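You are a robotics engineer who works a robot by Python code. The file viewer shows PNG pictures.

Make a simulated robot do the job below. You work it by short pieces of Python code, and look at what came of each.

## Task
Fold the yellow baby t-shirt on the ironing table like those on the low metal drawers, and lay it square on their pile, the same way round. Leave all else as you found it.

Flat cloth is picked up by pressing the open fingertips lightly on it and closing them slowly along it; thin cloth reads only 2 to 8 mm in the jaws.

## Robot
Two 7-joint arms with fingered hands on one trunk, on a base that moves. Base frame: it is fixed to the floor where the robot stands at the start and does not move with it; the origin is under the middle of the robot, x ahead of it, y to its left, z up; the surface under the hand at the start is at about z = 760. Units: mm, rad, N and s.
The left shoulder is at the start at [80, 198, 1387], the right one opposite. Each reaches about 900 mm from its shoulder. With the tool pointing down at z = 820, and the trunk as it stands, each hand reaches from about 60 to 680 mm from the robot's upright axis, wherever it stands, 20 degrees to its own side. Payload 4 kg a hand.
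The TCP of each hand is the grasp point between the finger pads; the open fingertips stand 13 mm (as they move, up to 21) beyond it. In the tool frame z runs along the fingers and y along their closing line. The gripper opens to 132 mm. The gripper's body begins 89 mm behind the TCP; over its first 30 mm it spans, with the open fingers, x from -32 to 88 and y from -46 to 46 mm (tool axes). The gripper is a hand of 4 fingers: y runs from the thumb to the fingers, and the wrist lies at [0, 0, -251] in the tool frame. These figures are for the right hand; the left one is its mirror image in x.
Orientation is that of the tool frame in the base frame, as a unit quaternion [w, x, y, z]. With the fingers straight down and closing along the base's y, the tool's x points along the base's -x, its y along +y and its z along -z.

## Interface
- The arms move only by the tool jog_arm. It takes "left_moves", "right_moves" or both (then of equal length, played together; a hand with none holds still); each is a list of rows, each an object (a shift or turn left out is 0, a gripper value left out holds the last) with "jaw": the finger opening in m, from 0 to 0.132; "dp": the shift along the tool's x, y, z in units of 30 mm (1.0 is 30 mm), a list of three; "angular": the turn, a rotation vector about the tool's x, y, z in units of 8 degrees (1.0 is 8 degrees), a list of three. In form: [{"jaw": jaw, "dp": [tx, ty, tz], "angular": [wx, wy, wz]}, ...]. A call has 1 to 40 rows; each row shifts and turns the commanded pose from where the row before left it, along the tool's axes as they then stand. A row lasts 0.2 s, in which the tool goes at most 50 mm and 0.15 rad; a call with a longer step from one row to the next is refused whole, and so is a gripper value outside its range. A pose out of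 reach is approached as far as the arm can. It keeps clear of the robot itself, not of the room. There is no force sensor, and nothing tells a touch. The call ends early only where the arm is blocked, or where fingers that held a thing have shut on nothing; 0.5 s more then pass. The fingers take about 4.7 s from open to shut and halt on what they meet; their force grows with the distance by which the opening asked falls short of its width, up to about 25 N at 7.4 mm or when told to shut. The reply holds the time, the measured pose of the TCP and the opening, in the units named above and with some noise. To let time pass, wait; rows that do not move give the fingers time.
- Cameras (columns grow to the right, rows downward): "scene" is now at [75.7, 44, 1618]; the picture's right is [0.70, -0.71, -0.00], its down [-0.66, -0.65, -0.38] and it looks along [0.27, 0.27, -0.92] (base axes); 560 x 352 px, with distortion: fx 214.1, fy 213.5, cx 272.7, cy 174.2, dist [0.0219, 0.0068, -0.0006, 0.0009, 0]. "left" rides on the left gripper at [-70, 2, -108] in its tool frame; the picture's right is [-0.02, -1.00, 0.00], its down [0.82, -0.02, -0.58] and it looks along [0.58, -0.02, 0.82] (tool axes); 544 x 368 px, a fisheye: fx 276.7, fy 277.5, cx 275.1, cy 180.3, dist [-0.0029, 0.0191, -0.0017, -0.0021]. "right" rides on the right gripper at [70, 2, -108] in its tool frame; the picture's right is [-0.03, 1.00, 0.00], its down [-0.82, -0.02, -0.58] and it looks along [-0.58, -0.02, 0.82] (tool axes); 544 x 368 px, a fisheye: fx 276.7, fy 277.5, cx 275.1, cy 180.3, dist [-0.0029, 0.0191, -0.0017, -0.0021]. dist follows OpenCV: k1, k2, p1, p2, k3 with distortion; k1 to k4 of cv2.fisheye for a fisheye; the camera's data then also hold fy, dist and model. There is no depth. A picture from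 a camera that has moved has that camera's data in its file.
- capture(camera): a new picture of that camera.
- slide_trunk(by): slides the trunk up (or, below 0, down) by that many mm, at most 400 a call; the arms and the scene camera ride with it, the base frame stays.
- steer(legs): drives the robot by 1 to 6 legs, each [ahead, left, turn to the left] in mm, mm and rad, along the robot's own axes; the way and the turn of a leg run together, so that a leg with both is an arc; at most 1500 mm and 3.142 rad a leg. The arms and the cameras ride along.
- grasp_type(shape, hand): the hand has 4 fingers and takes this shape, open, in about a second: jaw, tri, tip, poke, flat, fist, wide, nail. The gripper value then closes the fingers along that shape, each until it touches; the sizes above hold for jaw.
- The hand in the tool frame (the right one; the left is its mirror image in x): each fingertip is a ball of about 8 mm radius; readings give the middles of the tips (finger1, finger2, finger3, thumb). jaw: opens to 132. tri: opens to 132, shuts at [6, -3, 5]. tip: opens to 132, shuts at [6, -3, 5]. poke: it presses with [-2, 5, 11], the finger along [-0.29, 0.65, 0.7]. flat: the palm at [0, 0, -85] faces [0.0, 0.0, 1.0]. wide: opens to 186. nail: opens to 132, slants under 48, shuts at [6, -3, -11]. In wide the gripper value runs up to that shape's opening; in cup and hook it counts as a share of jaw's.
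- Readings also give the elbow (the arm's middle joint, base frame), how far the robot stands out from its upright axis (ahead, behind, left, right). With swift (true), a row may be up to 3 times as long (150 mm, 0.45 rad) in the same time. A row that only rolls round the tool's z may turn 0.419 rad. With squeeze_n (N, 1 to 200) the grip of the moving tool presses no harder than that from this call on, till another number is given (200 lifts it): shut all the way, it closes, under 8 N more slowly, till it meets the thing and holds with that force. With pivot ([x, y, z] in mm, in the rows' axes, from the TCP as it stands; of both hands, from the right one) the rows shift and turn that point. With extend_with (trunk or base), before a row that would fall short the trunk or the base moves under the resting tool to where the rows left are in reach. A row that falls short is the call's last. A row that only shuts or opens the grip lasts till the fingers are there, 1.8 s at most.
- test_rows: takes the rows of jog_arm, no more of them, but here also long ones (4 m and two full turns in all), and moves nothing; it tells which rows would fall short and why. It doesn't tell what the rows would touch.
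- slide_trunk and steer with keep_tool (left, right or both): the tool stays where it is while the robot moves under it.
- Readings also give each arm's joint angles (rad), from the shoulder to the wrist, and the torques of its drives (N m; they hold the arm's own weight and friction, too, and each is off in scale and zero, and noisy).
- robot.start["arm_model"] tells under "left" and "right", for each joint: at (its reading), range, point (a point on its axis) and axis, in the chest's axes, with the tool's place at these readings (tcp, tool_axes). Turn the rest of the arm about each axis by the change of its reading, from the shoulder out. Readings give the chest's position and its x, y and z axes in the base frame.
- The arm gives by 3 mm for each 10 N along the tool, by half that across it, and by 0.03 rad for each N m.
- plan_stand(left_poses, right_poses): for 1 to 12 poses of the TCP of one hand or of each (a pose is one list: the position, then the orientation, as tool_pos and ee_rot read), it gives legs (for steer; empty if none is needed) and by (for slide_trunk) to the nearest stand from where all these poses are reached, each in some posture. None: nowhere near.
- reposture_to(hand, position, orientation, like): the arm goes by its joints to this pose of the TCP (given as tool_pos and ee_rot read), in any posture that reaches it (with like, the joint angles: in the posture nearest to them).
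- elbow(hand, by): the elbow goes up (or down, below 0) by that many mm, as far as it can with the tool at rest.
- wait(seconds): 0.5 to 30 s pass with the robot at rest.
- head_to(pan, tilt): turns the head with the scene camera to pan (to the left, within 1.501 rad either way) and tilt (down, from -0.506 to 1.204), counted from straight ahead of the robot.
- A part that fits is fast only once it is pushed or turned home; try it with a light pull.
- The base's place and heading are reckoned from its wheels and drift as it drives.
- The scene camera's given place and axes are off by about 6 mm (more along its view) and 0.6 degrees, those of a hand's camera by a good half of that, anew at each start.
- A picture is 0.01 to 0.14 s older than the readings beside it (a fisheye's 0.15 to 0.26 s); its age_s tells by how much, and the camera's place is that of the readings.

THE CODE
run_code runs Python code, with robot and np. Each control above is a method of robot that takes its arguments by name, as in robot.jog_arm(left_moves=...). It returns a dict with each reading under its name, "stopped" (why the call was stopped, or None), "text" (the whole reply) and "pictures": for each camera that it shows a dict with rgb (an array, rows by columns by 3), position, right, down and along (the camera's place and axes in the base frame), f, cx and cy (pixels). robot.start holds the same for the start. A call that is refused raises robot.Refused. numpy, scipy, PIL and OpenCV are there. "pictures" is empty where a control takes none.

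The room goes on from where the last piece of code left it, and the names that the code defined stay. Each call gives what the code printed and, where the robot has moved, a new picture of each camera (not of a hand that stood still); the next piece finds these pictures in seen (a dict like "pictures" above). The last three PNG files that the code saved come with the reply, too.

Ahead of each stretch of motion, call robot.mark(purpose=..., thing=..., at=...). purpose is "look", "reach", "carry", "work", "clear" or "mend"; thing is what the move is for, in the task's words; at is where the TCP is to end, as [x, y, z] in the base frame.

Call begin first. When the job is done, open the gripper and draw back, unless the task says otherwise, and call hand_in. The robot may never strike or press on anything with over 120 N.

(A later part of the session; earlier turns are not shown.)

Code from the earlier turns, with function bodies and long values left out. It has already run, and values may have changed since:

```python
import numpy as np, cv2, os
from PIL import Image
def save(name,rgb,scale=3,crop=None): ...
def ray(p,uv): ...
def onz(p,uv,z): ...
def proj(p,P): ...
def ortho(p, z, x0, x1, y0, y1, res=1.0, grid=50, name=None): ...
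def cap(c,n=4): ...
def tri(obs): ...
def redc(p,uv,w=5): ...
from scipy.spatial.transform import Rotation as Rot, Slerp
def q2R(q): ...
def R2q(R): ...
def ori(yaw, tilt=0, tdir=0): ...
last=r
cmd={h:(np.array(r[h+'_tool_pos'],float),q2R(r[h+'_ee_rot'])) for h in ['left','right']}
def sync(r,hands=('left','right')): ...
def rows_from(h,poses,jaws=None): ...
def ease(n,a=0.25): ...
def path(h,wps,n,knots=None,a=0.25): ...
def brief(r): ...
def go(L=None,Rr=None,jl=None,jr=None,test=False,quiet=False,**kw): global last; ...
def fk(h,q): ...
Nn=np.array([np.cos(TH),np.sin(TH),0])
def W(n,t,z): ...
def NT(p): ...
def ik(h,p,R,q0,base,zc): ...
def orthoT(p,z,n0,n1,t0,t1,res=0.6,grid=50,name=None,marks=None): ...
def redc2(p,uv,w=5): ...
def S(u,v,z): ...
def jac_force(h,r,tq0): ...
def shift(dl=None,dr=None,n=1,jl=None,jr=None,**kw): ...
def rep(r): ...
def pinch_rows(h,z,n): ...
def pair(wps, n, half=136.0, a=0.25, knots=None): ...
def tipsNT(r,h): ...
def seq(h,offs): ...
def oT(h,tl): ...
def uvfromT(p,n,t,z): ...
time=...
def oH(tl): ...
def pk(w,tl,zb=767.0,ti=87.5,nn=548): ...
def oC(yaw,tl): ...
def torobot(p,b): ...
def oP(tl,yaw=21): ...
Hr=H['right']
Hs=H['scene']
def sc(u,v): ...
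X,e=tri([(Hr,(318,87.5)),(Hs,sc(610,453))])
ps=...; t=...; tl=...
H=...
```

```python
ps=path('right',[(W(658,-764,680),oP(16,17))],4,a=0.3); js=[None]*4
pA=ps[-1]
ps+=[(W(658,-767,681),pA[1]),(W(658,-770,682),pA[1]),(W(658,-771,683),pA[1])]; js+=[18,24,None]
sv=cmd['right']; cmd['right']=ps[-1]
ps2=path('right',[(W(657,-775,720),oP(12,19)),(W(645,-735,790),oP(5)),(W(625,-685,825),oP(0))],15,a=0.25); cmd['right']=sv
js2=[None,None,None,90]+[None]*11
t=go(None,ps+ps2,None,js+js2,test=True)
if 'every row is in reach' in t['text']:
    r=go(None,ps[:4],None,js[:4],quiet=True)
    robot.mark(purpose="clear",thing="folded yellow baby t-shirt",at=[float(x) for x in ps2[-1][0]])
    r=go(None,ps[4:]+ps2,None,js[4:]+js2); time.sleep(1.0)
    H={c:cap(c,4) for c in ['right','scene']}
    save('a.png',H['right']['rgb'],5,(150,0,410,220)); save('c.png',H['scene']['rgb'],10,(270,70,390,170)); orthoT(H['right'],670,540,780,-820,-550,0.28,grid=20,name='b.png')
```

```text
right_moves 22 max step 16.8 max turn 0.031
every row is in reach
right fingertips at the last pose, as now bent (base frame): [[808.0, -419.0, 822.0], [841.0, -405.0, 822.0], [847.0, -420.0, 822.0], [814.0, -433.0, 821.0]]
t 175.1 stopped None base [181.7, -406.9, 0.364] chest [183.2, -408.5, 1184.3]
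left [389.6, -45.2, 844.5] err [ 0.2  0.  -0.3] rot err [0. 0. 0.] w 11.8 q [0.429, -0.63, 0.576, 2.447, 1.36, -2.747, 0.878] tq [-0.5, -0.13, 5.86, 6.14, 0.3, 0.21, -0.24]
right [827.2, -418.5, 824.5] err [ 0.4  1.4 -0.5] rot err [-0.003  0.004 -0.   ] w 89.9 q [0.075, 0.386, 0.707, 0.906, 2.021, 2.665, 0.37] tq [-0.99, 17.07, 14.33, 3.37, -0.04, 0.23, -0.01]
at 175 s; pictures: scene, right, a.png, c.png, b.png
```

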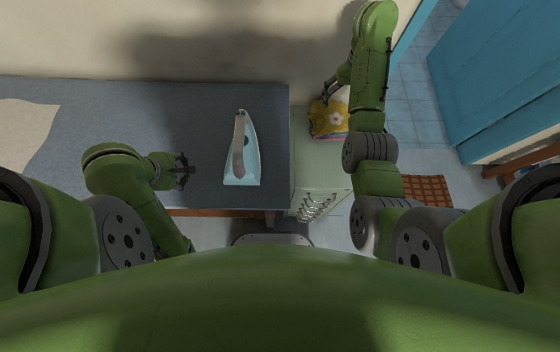

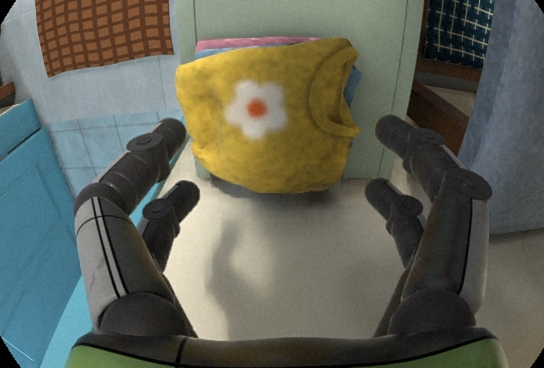

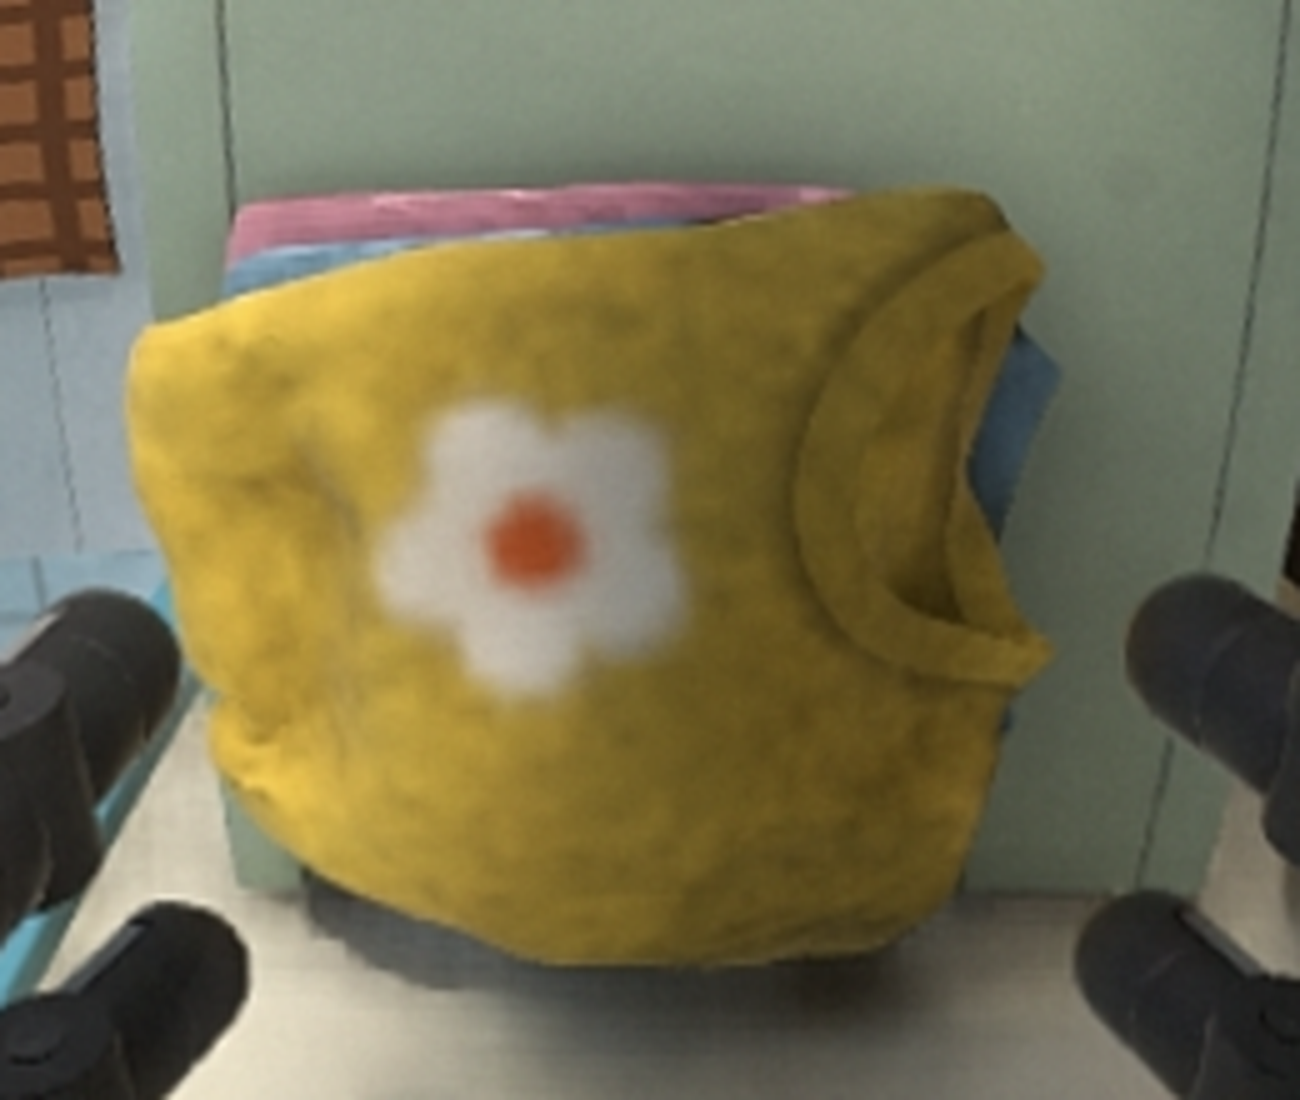

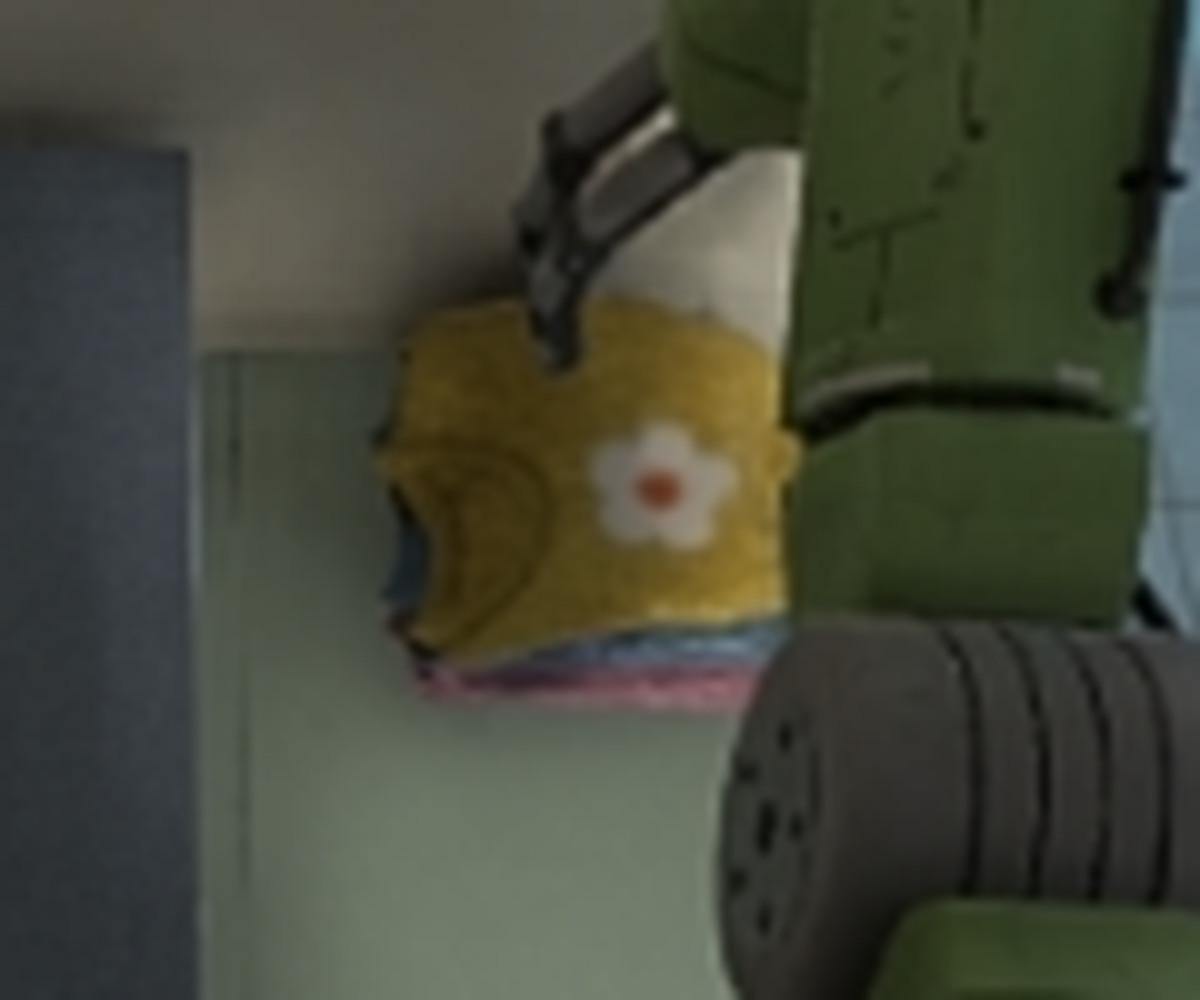

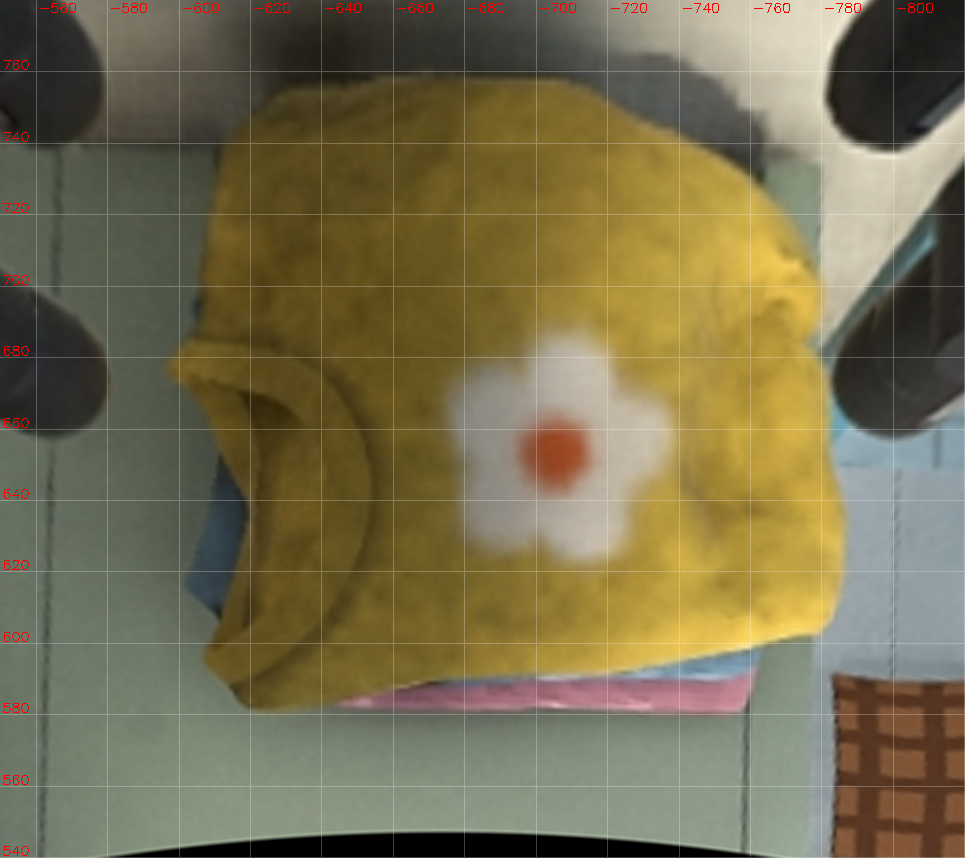

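```python
K1={c:H[c] for c in H}
ps=path('right',[(W(560,-687,790),ori(21,-16,21)),(W(490,-688,712),ori(21,-35,21))],12,a=0.3)
t=go(None,ps,test=True)
if 'every row is in reach' in t['text']:
    robot.mark(purpose="look",thing="folded yellow baby t-shirt on the pile",at=[float(x) for x in ps[-1][0]])
    r=go(None,ps); time.sleep(0.6)
    K2={c:cap(c,6) for c in ['right','scene']}
    Image.fromarray(K2['right']['rgb']).crop((140,110,410,290)).rotate(180).resize((1485,990),Image.LANCZOS).save('a.png'); save('c.png',K2['scene']['rgb'],10,(270,70,390,170))
```

```text
right_moves 12 max step 21.5 max turn 0.071
every row is in reach
right fingertips at the last pose, as now bent (base frame): [[673.0, -426.0, 696.0], [700.0, -414.0, 717.0], [738.0, -512.0, 717.0], [710.0, -524.0, 697.0]]
t 178.4 stopped None base [181.7, -406.9, 0.364] chest [181.8, -409.0, 1184.3]
left [389.1, -45.3, 844.6] err [-0.3 -0.1 -0.2] rot err [0. 0. 0.] w 11.8 q [0.428, -0.628, 0.576, 2.443, 1.36, -2.749, 0.878] tq [-0.61, -0.09, 5.95, 6.04, 0.29, 0.2, -0.22]
right [702.2, -469.7, 711.9] err [ 0.6  0.7 -0.1] rot err [-0.005 -0.004 -0.001] w 89.9 q [0.176, -0.445, 0.321, 1.997, 2.806, 1.506, 0.949] tq [-0.98, 2.59, 9.78, 4.35, 0.09, -0.12, 0.04]
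at 178 s; pictures: scene, right, a.png, c.png
```

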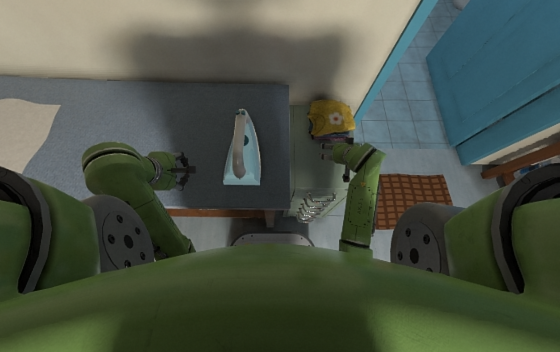

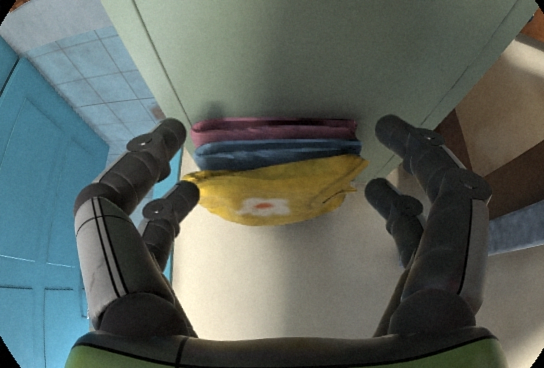

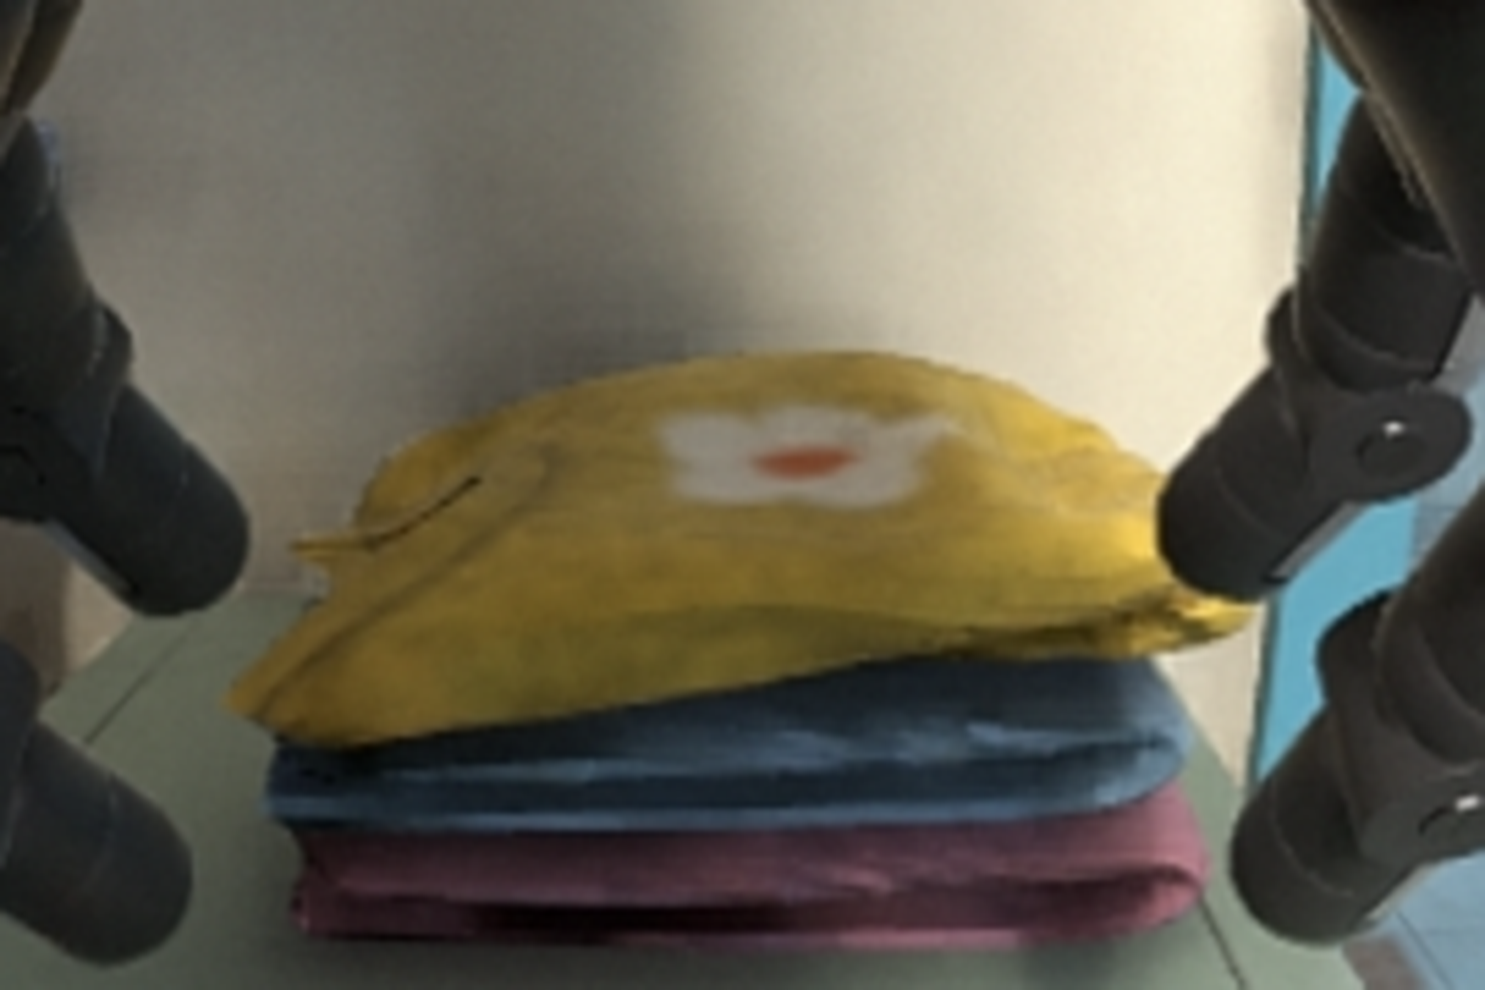

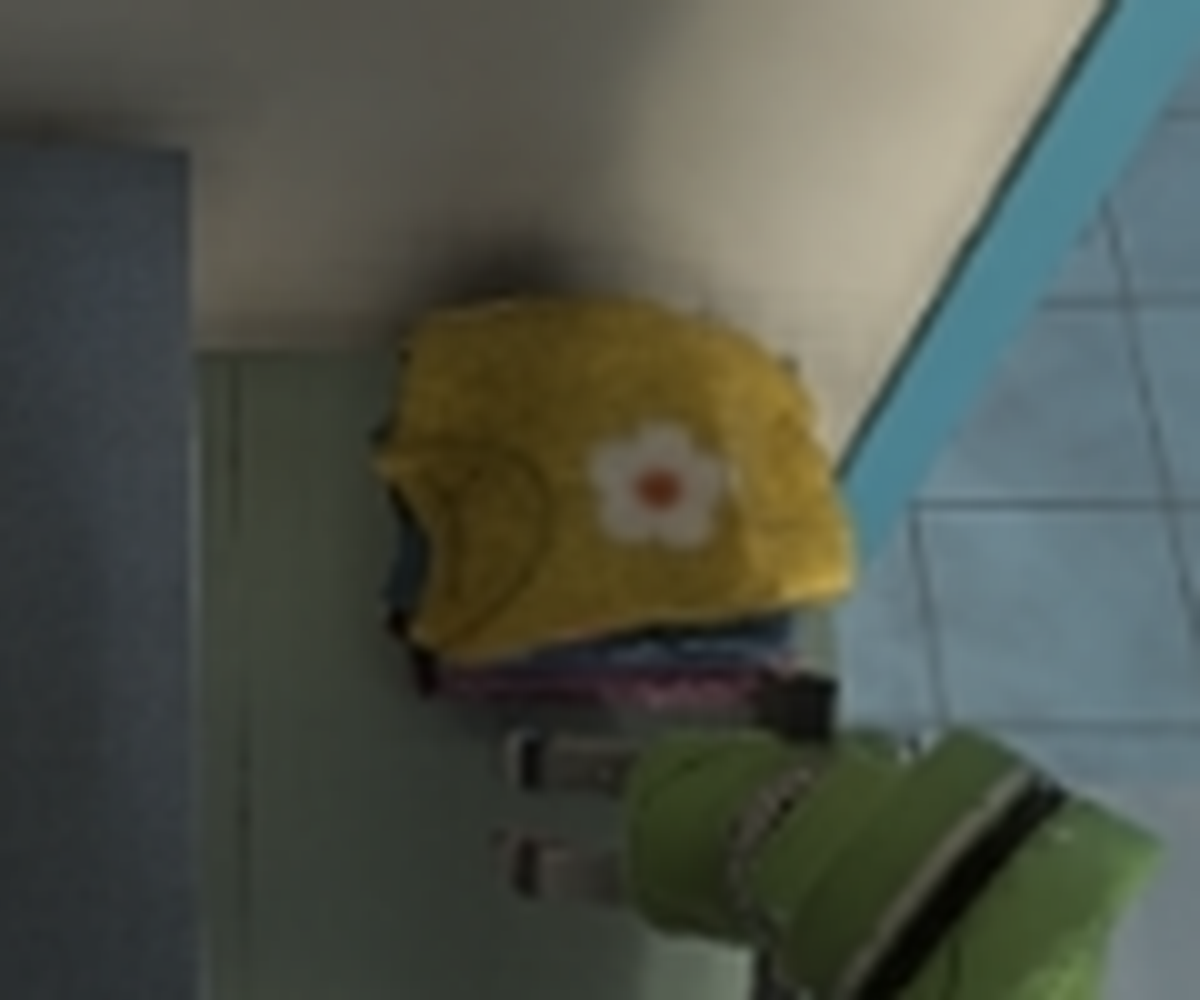

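```python
def k2(u,v): return (140+(1485-u)/5.5-0.5,110+(990-v)/5.5-0.5)
def k1(u,v): return (150+u/5-0.5,v/5-0.5)
for name,a_,b_ in [('flower',k1(535,543),k2(803,462)),('near collar tip',k1(1045,272),k2(225,700)),('far collar tip',k1(1053,655),k2(290,546)),('near fold corner',k1(135,345),k2(1255,612)),('blue near fold corner',k1(230,265),k2(1185,735)),('pink near fold corner',k1(238,210),k2(1205,880))]:
    X,e=tri([(K1['right'],a_),(K2['right'],b_)]); print(name,NT(X).round(),X[2].round(),e)
p=K2['right']
for name,uv,nn in [('dome top',k2(820,350),690),('dome top',k2(820,350),720),('pink bottom',k2(700,948),585),('blue top near',k2(700,765),592),('blue bottom near',k2(700,830),590),('yellow near edge',k2(700,695),595)]:
    d=ray(p,[uv])[0]; X=p['position']+d*(nn-p['position']@Nn)/(d@Nn); print(name,NT(X).round(),X[2].round())
```

```text
flower [ 646. -704.] 688.0 [0.0, 0.0]
near collar tip [ 597. -605.] 662.0 [0.5, 0.5]
far collar tip [ 681. -594.] 663.0 [0.1, 0.1]
near fold corner [ 606. -780.] 672.0 [0.9, 0.9]
blue near fold corner [ 594. -765.] 655.0 [0.1, 0.1]
pink near fold corner [ 585. -769.] 632.0 [0.1, 0.1]
dome top [ 690. -710.] 701.0
dome top [ 720. -712.] 696.0
pink bottom [ 585. -684.] 622.0
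blue top near [ 592. -685.] 652.0
blue bottom near [ 590. -684.] 642.0
yellow near edge [ 595. -685.] 663.0
at 178 s; pictures: none, as the robot has not moved
```

```python
def pk2(w,tl=15,zc=674.0,ti=-738.0,nn=655):
    a=np.radians(tl); h=w/2+8
    return (W(nn,ti-h*np.cos(a)-5*np.sin(a),zc+5*np.cos(a)-h*np.sin(a)),oP(tl))
g=pk2(46)
ps=path('right',[(W(575,-735,760),ori(21,8,-69)*Rot.identity()),(g[0]+[0,0,38],g[1])],14,a=0.25)
js=[46]+[None]*13
t=go(None,ps,None,js,test=True)
if 'every row is in reach' in t['text']:
    robot.mark(purpose="mend",thing="folded yellow baby t-shirt",at=[float(x) for x in g[0]])
    r=go(None,ps,None,js); time.sleep(0.5)
    H={c:cap(c,3) for c in ['right']}
    print(tipsNT(r,'right').round(1))
    save('a.png',H['right']['rgb'],2.5); orthoT(H['right'],672,570,760,-830,-640,0.22,grid=20,name='b.png',marks=tipsNT(r,'right').tolist())
```

```text
right_moves 14 max step 27.2 max turn 0.088
every row is in reach
right fingertips at the last pose, as now bent (base frame): [[850.0, -446.0, 716.0], [883.0, -432.0, 716.0], [920.0, -527.0, 689.0], [886.0, -541.0, 690.0]]
t 181.8 stopped None base [181.7, -406.9, 0.364] chest [183.6, -409.0, 1184.3]
left [389.6, -45.7, 844.7] err [ 0.2 -0.5 -0.1] rot err [0.001 0.002 0.   ] w 11.8 q [0.429, -0.632, 0.576, 2.449, 1.36, -2.747, 0.876] tq [-0.75, -0.14, 5.98, 5.81, 0.28, 0.18, -0.21]
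right [885.4, -487.7, 708.0] err [ 0.8  0.4 -0.8] rot err [-0.    -0.002  0.002] w 45.1 q [0.332, 0.819, 0.079, 0.66, 2.721, 2.009, 0.571] tq [-1.01, 18.92, 14.98, 3.73, 0.11, 0.43, 0.12]
[[ 637.6 -738.5  709.4]
 [ 674.1 -738.   710.5]
 [ 673.5 -797.7  694. ]
 [ 638.3 -798.   695.5]]
at 182 s; pictures: scene, right, a.png, b.png
```

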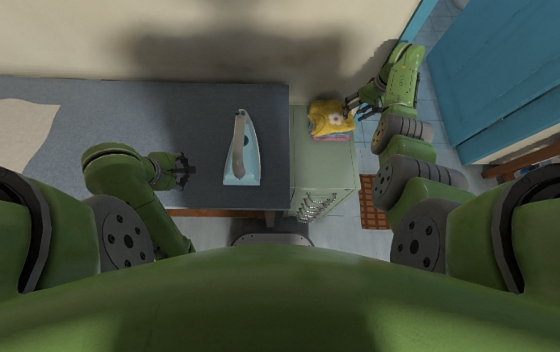

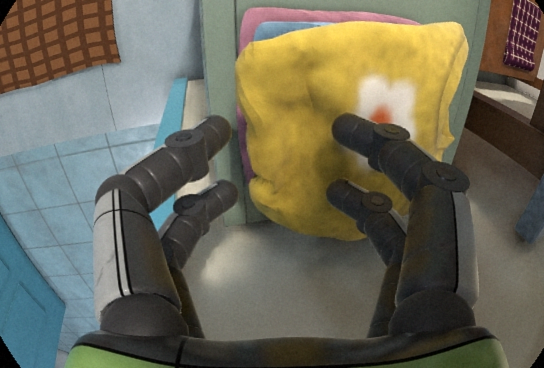

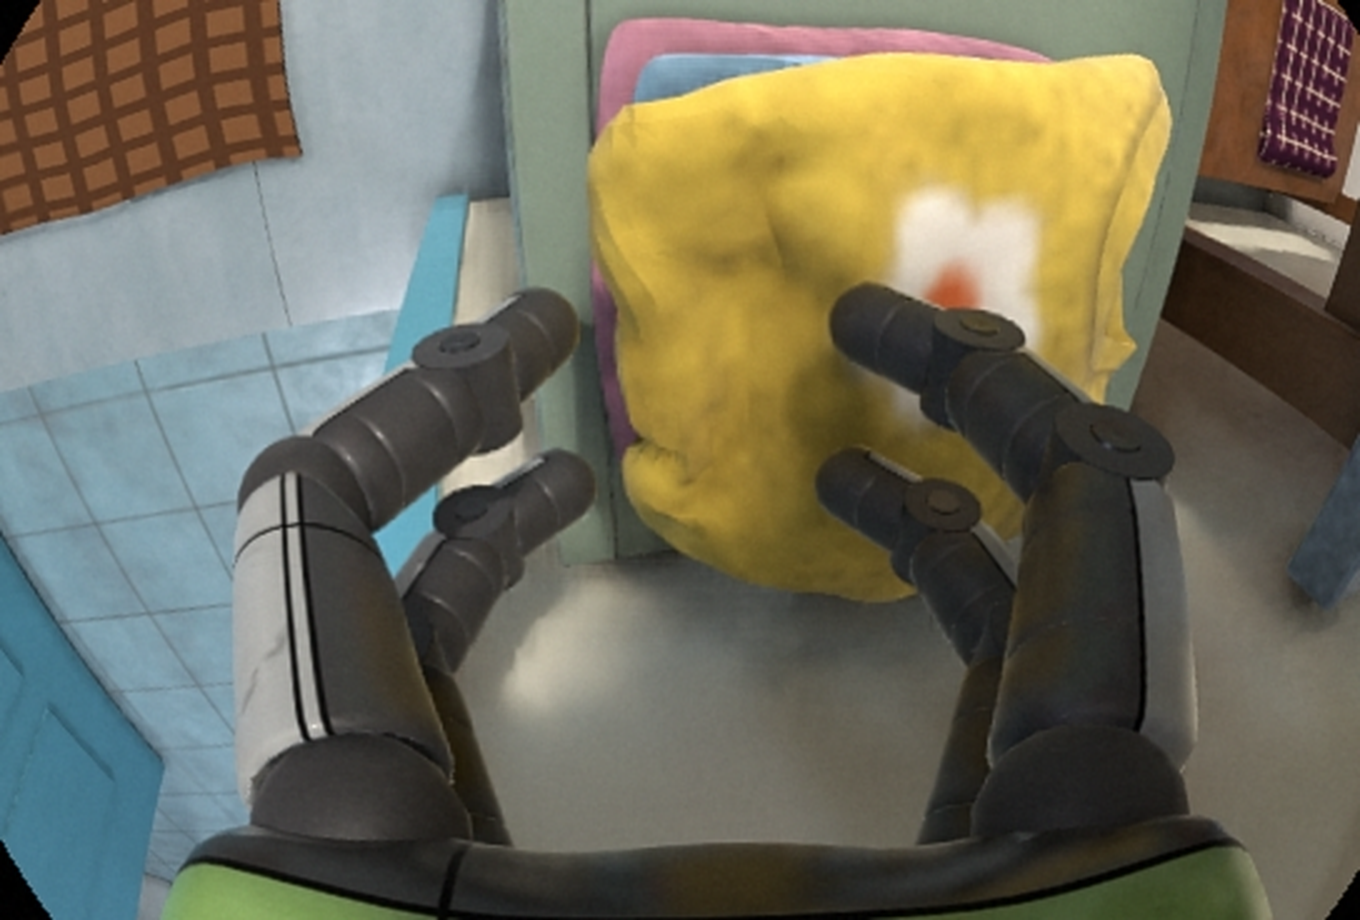

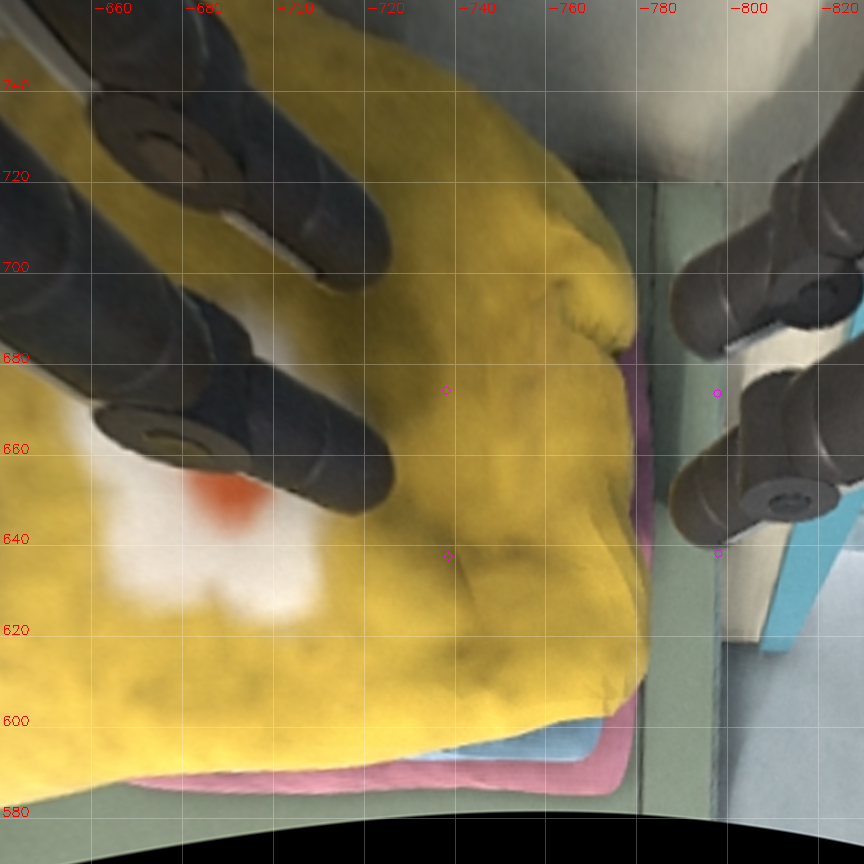

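```python
import inspect
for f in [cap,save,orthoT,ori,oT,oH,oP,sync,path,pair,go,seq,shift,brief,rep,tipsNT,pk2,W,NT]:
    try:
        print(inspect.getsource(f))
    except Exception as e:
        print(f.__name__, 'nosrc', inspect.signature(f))
print(cmd)
ps=cap('scene'); pr=cap('right')
save('a_scene',ps['rgb'],2); save('a_right',pr['rgb'],2)
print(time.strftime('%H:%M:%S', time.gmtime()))
```

```text
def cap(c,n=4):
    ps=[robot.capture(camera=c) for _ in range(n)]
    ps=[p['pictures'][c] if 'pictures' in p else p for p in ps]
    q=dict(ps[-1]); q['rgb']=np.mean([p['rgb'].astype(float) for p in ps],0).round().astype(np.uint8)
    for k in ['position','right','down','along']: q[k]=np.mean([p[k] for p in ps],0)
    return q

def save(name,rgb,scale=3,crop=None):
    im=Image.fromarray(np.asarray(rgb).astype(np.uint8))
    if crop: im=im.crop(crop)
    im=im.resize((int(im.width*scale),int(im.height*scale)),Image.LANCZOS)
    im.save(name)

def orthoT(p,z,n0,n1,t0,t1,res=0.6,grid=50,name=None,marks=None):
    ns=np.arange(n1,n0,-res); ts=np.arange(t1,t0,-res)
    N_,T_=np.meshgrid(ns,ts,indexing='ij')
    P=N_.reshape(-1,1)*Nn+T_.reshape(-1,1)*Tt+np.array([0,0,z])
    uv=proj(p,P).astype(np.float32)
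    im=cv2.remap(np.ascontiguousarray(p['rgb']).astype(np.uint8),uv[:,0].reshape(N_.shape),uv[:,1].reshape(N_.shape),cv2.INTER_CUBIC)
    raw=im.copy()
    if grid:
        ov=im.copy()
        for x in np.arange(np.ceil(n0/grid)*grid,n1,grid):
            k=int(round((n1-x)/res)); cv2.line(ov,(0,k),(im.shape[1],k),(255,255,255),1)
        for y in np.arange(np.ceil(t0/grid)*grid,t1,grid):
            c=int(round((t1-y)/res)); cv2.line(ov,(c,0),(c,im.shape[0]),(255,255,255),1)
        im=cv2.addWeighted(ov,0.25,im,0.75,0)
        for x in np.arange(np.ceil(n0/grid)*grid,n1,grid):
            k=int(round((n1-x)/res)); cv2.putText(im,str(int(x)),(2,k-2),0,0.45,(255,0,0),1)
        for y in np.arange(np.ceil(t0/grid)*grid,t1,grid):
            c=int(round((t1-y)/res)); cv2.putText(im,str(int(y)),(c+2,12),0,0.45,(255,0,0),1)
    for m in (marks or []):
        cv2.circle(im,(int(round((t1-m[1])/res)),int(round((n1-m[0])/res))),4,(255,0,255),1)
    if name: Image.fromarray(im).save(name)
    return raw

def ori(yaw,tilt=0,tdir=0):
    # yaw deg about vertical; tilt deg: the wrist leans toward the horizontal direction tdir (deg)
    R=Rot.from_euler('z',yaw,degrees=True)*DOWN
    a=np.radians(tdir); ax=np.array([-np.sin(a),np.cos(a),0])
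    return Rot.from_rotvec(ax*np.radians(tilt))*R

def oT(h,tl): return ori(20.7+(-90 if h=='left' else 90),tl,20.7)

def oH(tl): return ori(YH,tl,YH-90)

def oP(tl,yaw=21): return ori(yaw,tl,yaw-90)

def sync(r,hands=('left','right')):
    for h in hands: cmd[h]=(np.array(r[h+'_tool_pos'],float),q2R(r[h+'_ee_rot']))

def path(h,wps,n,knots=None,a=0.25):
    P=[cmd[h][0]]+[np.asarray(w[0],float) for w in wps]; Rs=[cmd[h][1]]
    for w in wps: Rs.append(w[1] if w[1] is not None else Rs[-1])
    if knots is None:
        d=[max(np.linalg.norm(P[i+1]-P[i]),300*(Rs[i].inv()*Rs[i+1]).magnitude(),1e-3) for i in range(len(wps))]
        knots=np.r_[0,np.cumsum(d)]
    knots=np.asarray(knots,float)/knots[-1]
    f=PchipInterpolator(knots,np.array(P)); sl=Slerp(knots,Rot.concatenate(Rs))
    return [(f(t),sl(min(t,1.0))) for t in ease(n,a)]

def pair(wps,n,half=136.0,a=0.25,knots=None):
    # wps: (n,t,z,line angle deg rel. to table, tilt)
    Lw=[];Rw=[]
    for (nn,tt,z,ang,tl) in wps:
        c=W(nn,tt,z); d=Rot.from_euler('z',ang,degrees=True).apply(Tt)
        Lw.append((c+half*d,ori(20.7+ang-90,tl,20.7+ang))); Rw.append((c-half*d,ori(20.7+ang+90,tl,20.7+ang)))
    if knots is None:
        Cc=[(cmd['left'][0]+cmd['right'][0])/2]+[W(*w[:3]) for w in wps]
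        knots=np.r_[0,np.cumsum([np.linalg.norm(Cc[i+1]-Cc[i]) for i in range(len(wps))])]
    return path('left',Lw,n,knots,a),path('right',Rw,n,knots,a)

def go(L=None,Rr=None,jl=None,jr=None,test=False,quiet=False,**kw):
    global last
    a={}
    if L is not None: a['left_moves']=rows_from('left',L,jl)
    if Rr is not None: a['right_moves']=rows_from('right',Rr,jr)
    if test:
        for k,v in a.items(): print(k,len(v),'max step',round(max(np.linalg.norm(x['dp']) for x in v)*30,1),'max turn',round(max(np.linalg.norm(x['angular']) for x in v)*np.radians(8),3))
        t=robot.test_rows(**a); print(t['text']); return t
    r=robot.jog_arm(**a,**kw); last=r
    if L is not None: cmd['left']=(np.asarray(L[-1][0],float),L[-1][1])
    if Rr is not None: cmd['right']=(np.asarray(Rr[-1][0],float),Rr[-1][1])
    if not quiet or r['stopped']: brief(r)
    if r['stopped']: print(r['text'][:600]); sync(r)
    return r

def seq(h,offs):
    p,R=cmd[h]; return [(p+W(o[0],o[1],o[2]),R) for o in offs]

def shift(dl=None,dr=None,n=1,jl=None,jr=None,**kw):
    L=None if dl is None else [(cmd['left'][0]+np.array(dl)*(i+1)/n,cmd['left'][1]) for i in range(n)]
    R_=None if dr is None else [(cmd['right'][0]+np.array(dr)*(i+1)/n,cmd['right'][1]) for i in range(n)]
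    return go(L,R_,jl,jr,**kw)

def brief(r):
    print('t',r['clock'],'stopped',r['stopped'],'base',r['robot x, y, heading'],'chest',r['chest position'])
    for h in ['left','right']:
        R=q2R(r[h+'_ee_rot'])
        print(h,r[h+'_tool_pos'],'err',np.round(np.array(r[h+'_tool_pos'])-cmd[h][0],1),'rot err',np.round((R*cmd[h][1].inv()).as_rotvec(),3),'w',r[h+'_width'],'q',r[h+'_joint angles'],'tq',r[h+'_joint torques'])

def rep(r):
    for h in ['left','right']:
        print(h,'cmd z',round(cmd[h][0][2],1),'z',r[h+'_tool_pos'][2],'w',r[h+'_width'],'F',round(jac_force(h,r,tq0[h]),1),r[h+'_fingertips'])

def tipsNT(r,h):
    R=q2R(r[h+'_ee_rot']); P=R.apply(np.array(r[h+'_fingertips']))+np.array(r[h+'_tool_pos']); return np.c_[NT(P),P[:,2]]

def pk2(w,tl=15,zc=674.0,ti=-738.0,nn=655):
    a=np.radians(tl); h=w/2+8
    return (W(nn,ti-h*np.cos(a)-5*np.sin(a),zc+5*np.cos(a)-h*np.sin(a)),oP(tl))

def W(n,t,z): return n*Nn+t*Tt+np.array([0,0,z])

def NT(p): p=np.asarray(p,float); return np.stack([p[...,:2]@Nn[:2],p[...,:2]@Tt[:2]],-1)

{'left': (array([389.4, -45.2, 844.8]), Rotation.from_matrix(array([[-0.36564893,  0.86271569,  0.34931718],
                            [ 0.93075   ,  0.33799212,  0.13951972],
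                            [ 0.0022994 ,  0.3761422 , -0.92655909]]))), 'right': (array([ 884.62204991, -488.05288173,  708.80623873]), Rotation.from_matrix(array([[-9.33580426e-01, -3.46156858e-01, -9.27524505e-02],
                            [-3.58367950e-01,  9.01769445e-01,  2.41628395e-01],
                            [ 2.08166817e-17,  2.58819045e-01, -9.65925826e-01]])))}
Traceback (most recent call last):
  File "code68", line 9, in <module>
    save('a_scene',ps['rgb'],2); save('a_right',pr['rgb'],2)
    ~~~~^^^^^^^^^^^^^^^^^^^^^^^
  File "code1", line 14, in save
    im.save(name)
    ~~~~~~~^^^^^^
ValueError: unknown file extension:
at 182 s; pictures: none, as the robot has not moved
```

```python
save('a_scene.png',ps['rgb'],2); save('a_right.png',pr['rgb'],2)
print(last['text'])
```

```text
clock: 181.8
left_tool_pos: [389.6, -45.7, 844.7]
left_ee_rot: [0.106, 0.553, 0.811, 0.159]
left_width: 11.8
left_shape: jaw
left_fingertips: [[-17.9, 14.2, 5.4], [18.1, 13.2, 4.9], [18.0, -13.5, 5.2], [-17.8, -14.3, 5.0]]
left_joint angles: [0.429, -0.632, 0.576, 2.449, 1.36, -2.747, 0.876]
left_joint torques: [-0.75, -0.14, 5.98, 5.81, 0.28, 0.18, -0.21]
left_elbow: [135.0, -248.0, 879.0]
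right_tool_pos: [885.4, -487.7, 708.0]
right_ee_rot: [-0.023, -0.182, 0.975, 0.128]
right_width: 45.1
right_shape: jaw
right_fingertips: [[18.0, 30.1, 6.6], [-18.5, 30.6, 5.6], [-17.4, -31.3, 6.2], [17.8, -30.9, 4.7]]
right_joint angles: [0.332, 0.819, 0.079, 0.66, 2.721, 2.009, 0.571]
right_joint torques: [-1.01, 18.92, 14.98, 3.73, 0.11, 0.43, 0.12]
right_elbow: [602.0, -557.0, 993.0]
right joints allow a turn about the tool's z of: [2.443, -3.665]
trunk travel left (down, up): [-593.0, 247.0]
robot x, y, heading: [181.7, -406.9, 0.364]
stands out: [690.0, 280.0, 320.0, 440.0]
chest position: [183.6, -409.0, 1184.3]
chest axes: [[0.9354, 0.3537, -0.0019], [-0.3537, 0.9354, 0.0005], [0.002, 0.0002, 1.0]]
head pan, tilt: [-0.002, 1.199]
at 182 s; pictures: a_scene.png, a_right.png
```

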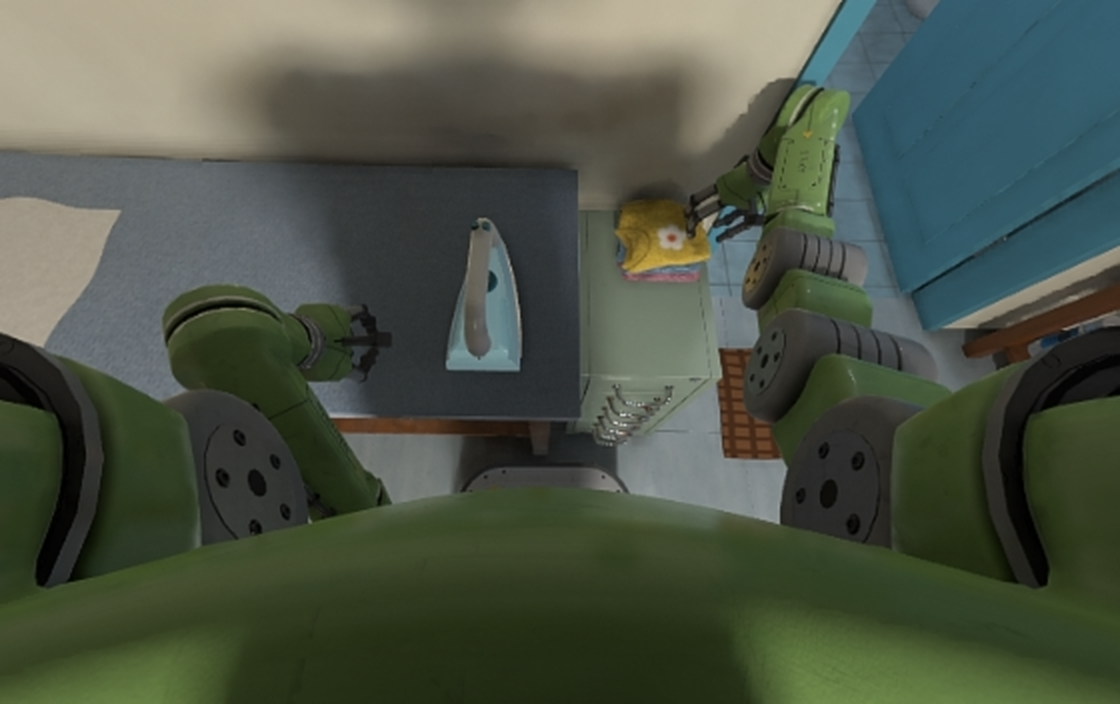

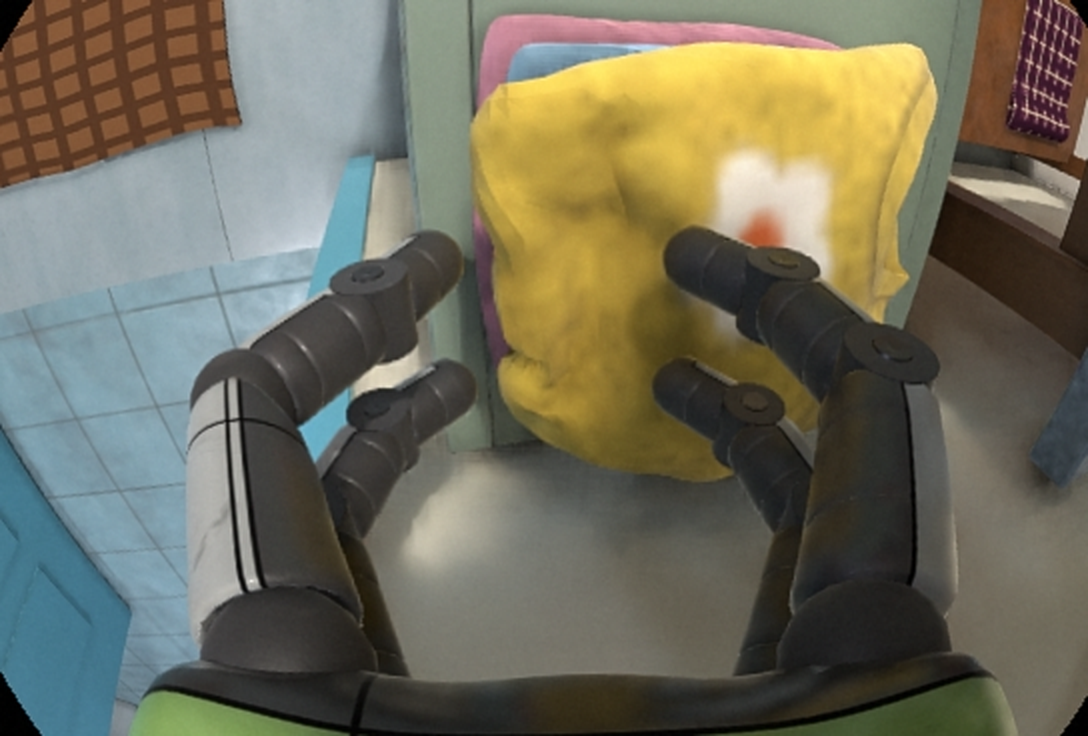

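```python
robot.mark(purpose="mend",thing="yellow baby t-shirt",at=[float(x) for x in pk2(12)[0]])
Rr=path('right',[pk2(46)],6)
t=go(None,Rr,None,[46]*6,test=True)
if 'every row is in reach' in t['text']:
    r=go(None,Rr,None,[46]*6)
    print(tipsNT(r,'right').round(1))
    time.sleep(0.4)
    pr=cap('right'); save('b_right.png',pr['rgb'],2)
    ps=cap('scene'); save('b_scene.png',ps['rgb'],6,(290,80,400,160))
```

```text
right_moves 6 max step 7.9 max turn 0.0
every row is in reach
right fingertips at the last pose, as now bent (base frame): [[857.0, -465.0, 672.0], [891.0, -452.0, 673.0], [912.0, -507.0, 656.0], [879.0, -521.0, 657.0]]
t 183.4 stopped None base [181.7, -406.9, 0.364] chest [182.2, -409.0, 1184.4]
left [389.0, -45.5, 844.7] err [-0.4 -0.3 -0.1] rot err [0. 0. 0.] w 11.8 q [0.429, -0.628, 0.574, 2.447, 1.36, -2.747, 0.876] tq [-1.05, 0.39, 6.17, 5.8, 0.27, 0.15, -0.18]
right [886.4, -487.3, 673.2] err [1.8 0.8 2.4] rot err [ 0.004 -0.001  0.005] w 46.2 q [0.333, 0.962, -0.075, 0.492, 2.845, 1.77, 0.642] tq [-0.73, 16.78, 11.24, 2.29, -0.15, -0.24, 0.05]
[[ 638.8 -736.8  676.6]
 [ 674.1 -737.4  676.6]
 [ 674.6 -797.6  659.1]
 [ 639.4 -797.9  660.5]]
at 184 s; pictures: scene, right, b_right.png, b_scene.png
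```

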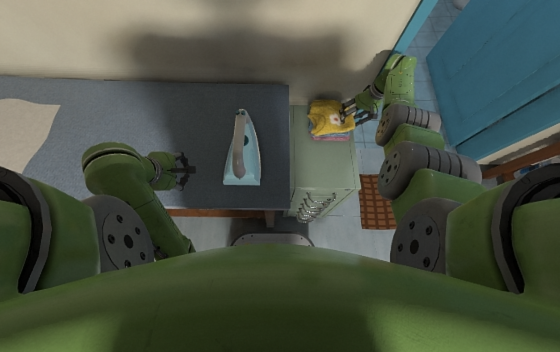

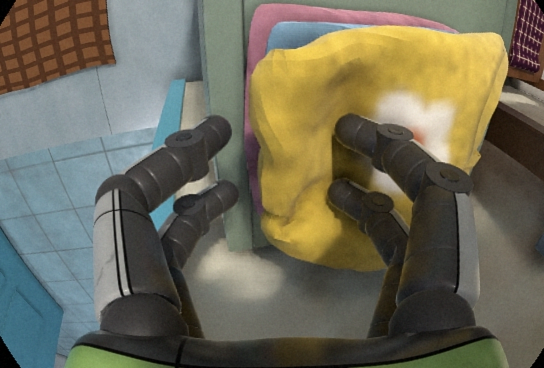

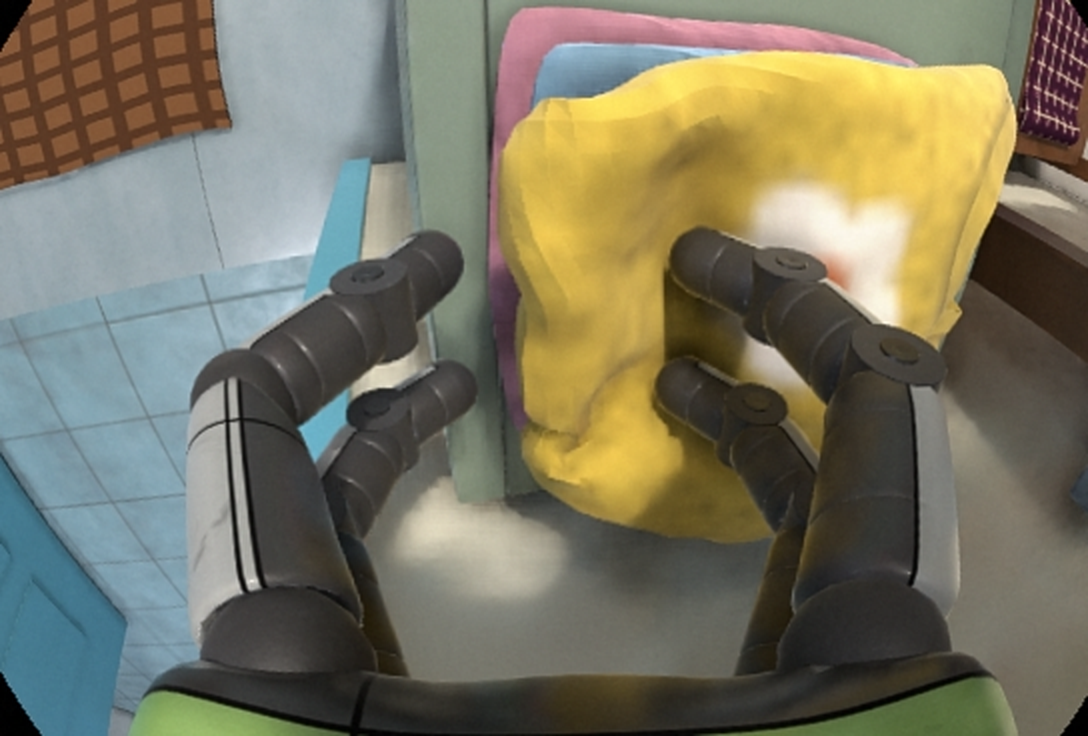

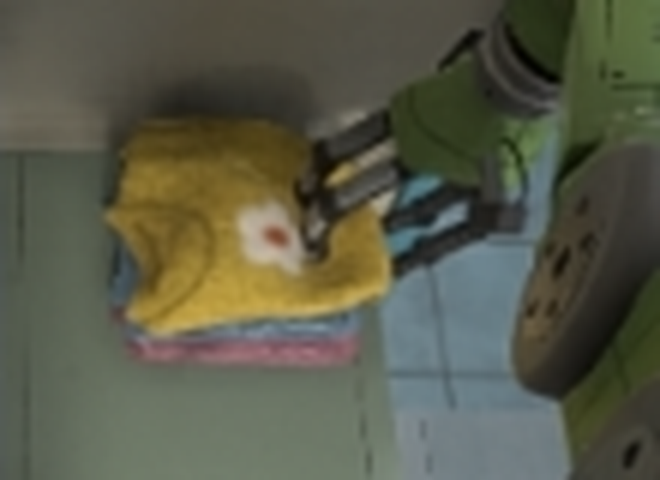

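```python
ws=[40,34,28,22,16,12]
Rr=[pk2(w) for w in ws]+[pk2(10)]*3
jr=ws+[4,0,0]
t=go(None,Rr,None,jr,test=True)
if 'every row is in reach' in t['text']:
    r=go(None,Rr,None,jr)
    print(tipsNT(r,'right').round(1))
    time.sleep(0.5)
    pr=cap('right'); save('b_right.png',pr['rgb'],2)
    ps=cap('scene'); save('b_scene.png',ps['rgb'],6,(290,80,400,160))
```

```text
right_moves 9 max step 3.0 max turn 0.0
every row is in reach
right fingertips at the last pose, as now bent (base frame): [[851.0, -448.0, 678.0], [884.0, -435.0, 678.0], [906.0, -491.0, 661.0], [872.0, -504.0, 662.0]]
t 185.9 stopped None base [181.7, -406.9, 0.364] chest [183.0, -409.1, 1184.3]
left [389.4, -45.6, 844.7] err [ 0.  -0.4 -0.1] rot err [0.001 0.002 0.   ] w 11.8 q [0.429, -0.63, 0.576, 2.447, 1.36, -2.747, 0.878] tq [-0.62, -0.1, 5.88, 6.02, 0.27, 0.19, -0.22]
right [880.4, -472.0, 676.6] err [ 1.9 -0.2  1.1] rot err [-0.004 -0.005  0.004] w 15.5 q [0.304, 0.86, -0.003, 0.599, 2.798, 1.857, 0.649] tq [-1.44, 16.25, 11.84, 2.51, 0.37, 0.41, 0.02]
[[ 639.5 -741.2  677.4]
 [ 674.3 -742.   677.7]
 [ 675.2 -758.5  675.2]
 [ 639.4 -760.2  672.7]]
at 186 s; pictures: scene, right, b_right.png, b_scene.png
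```

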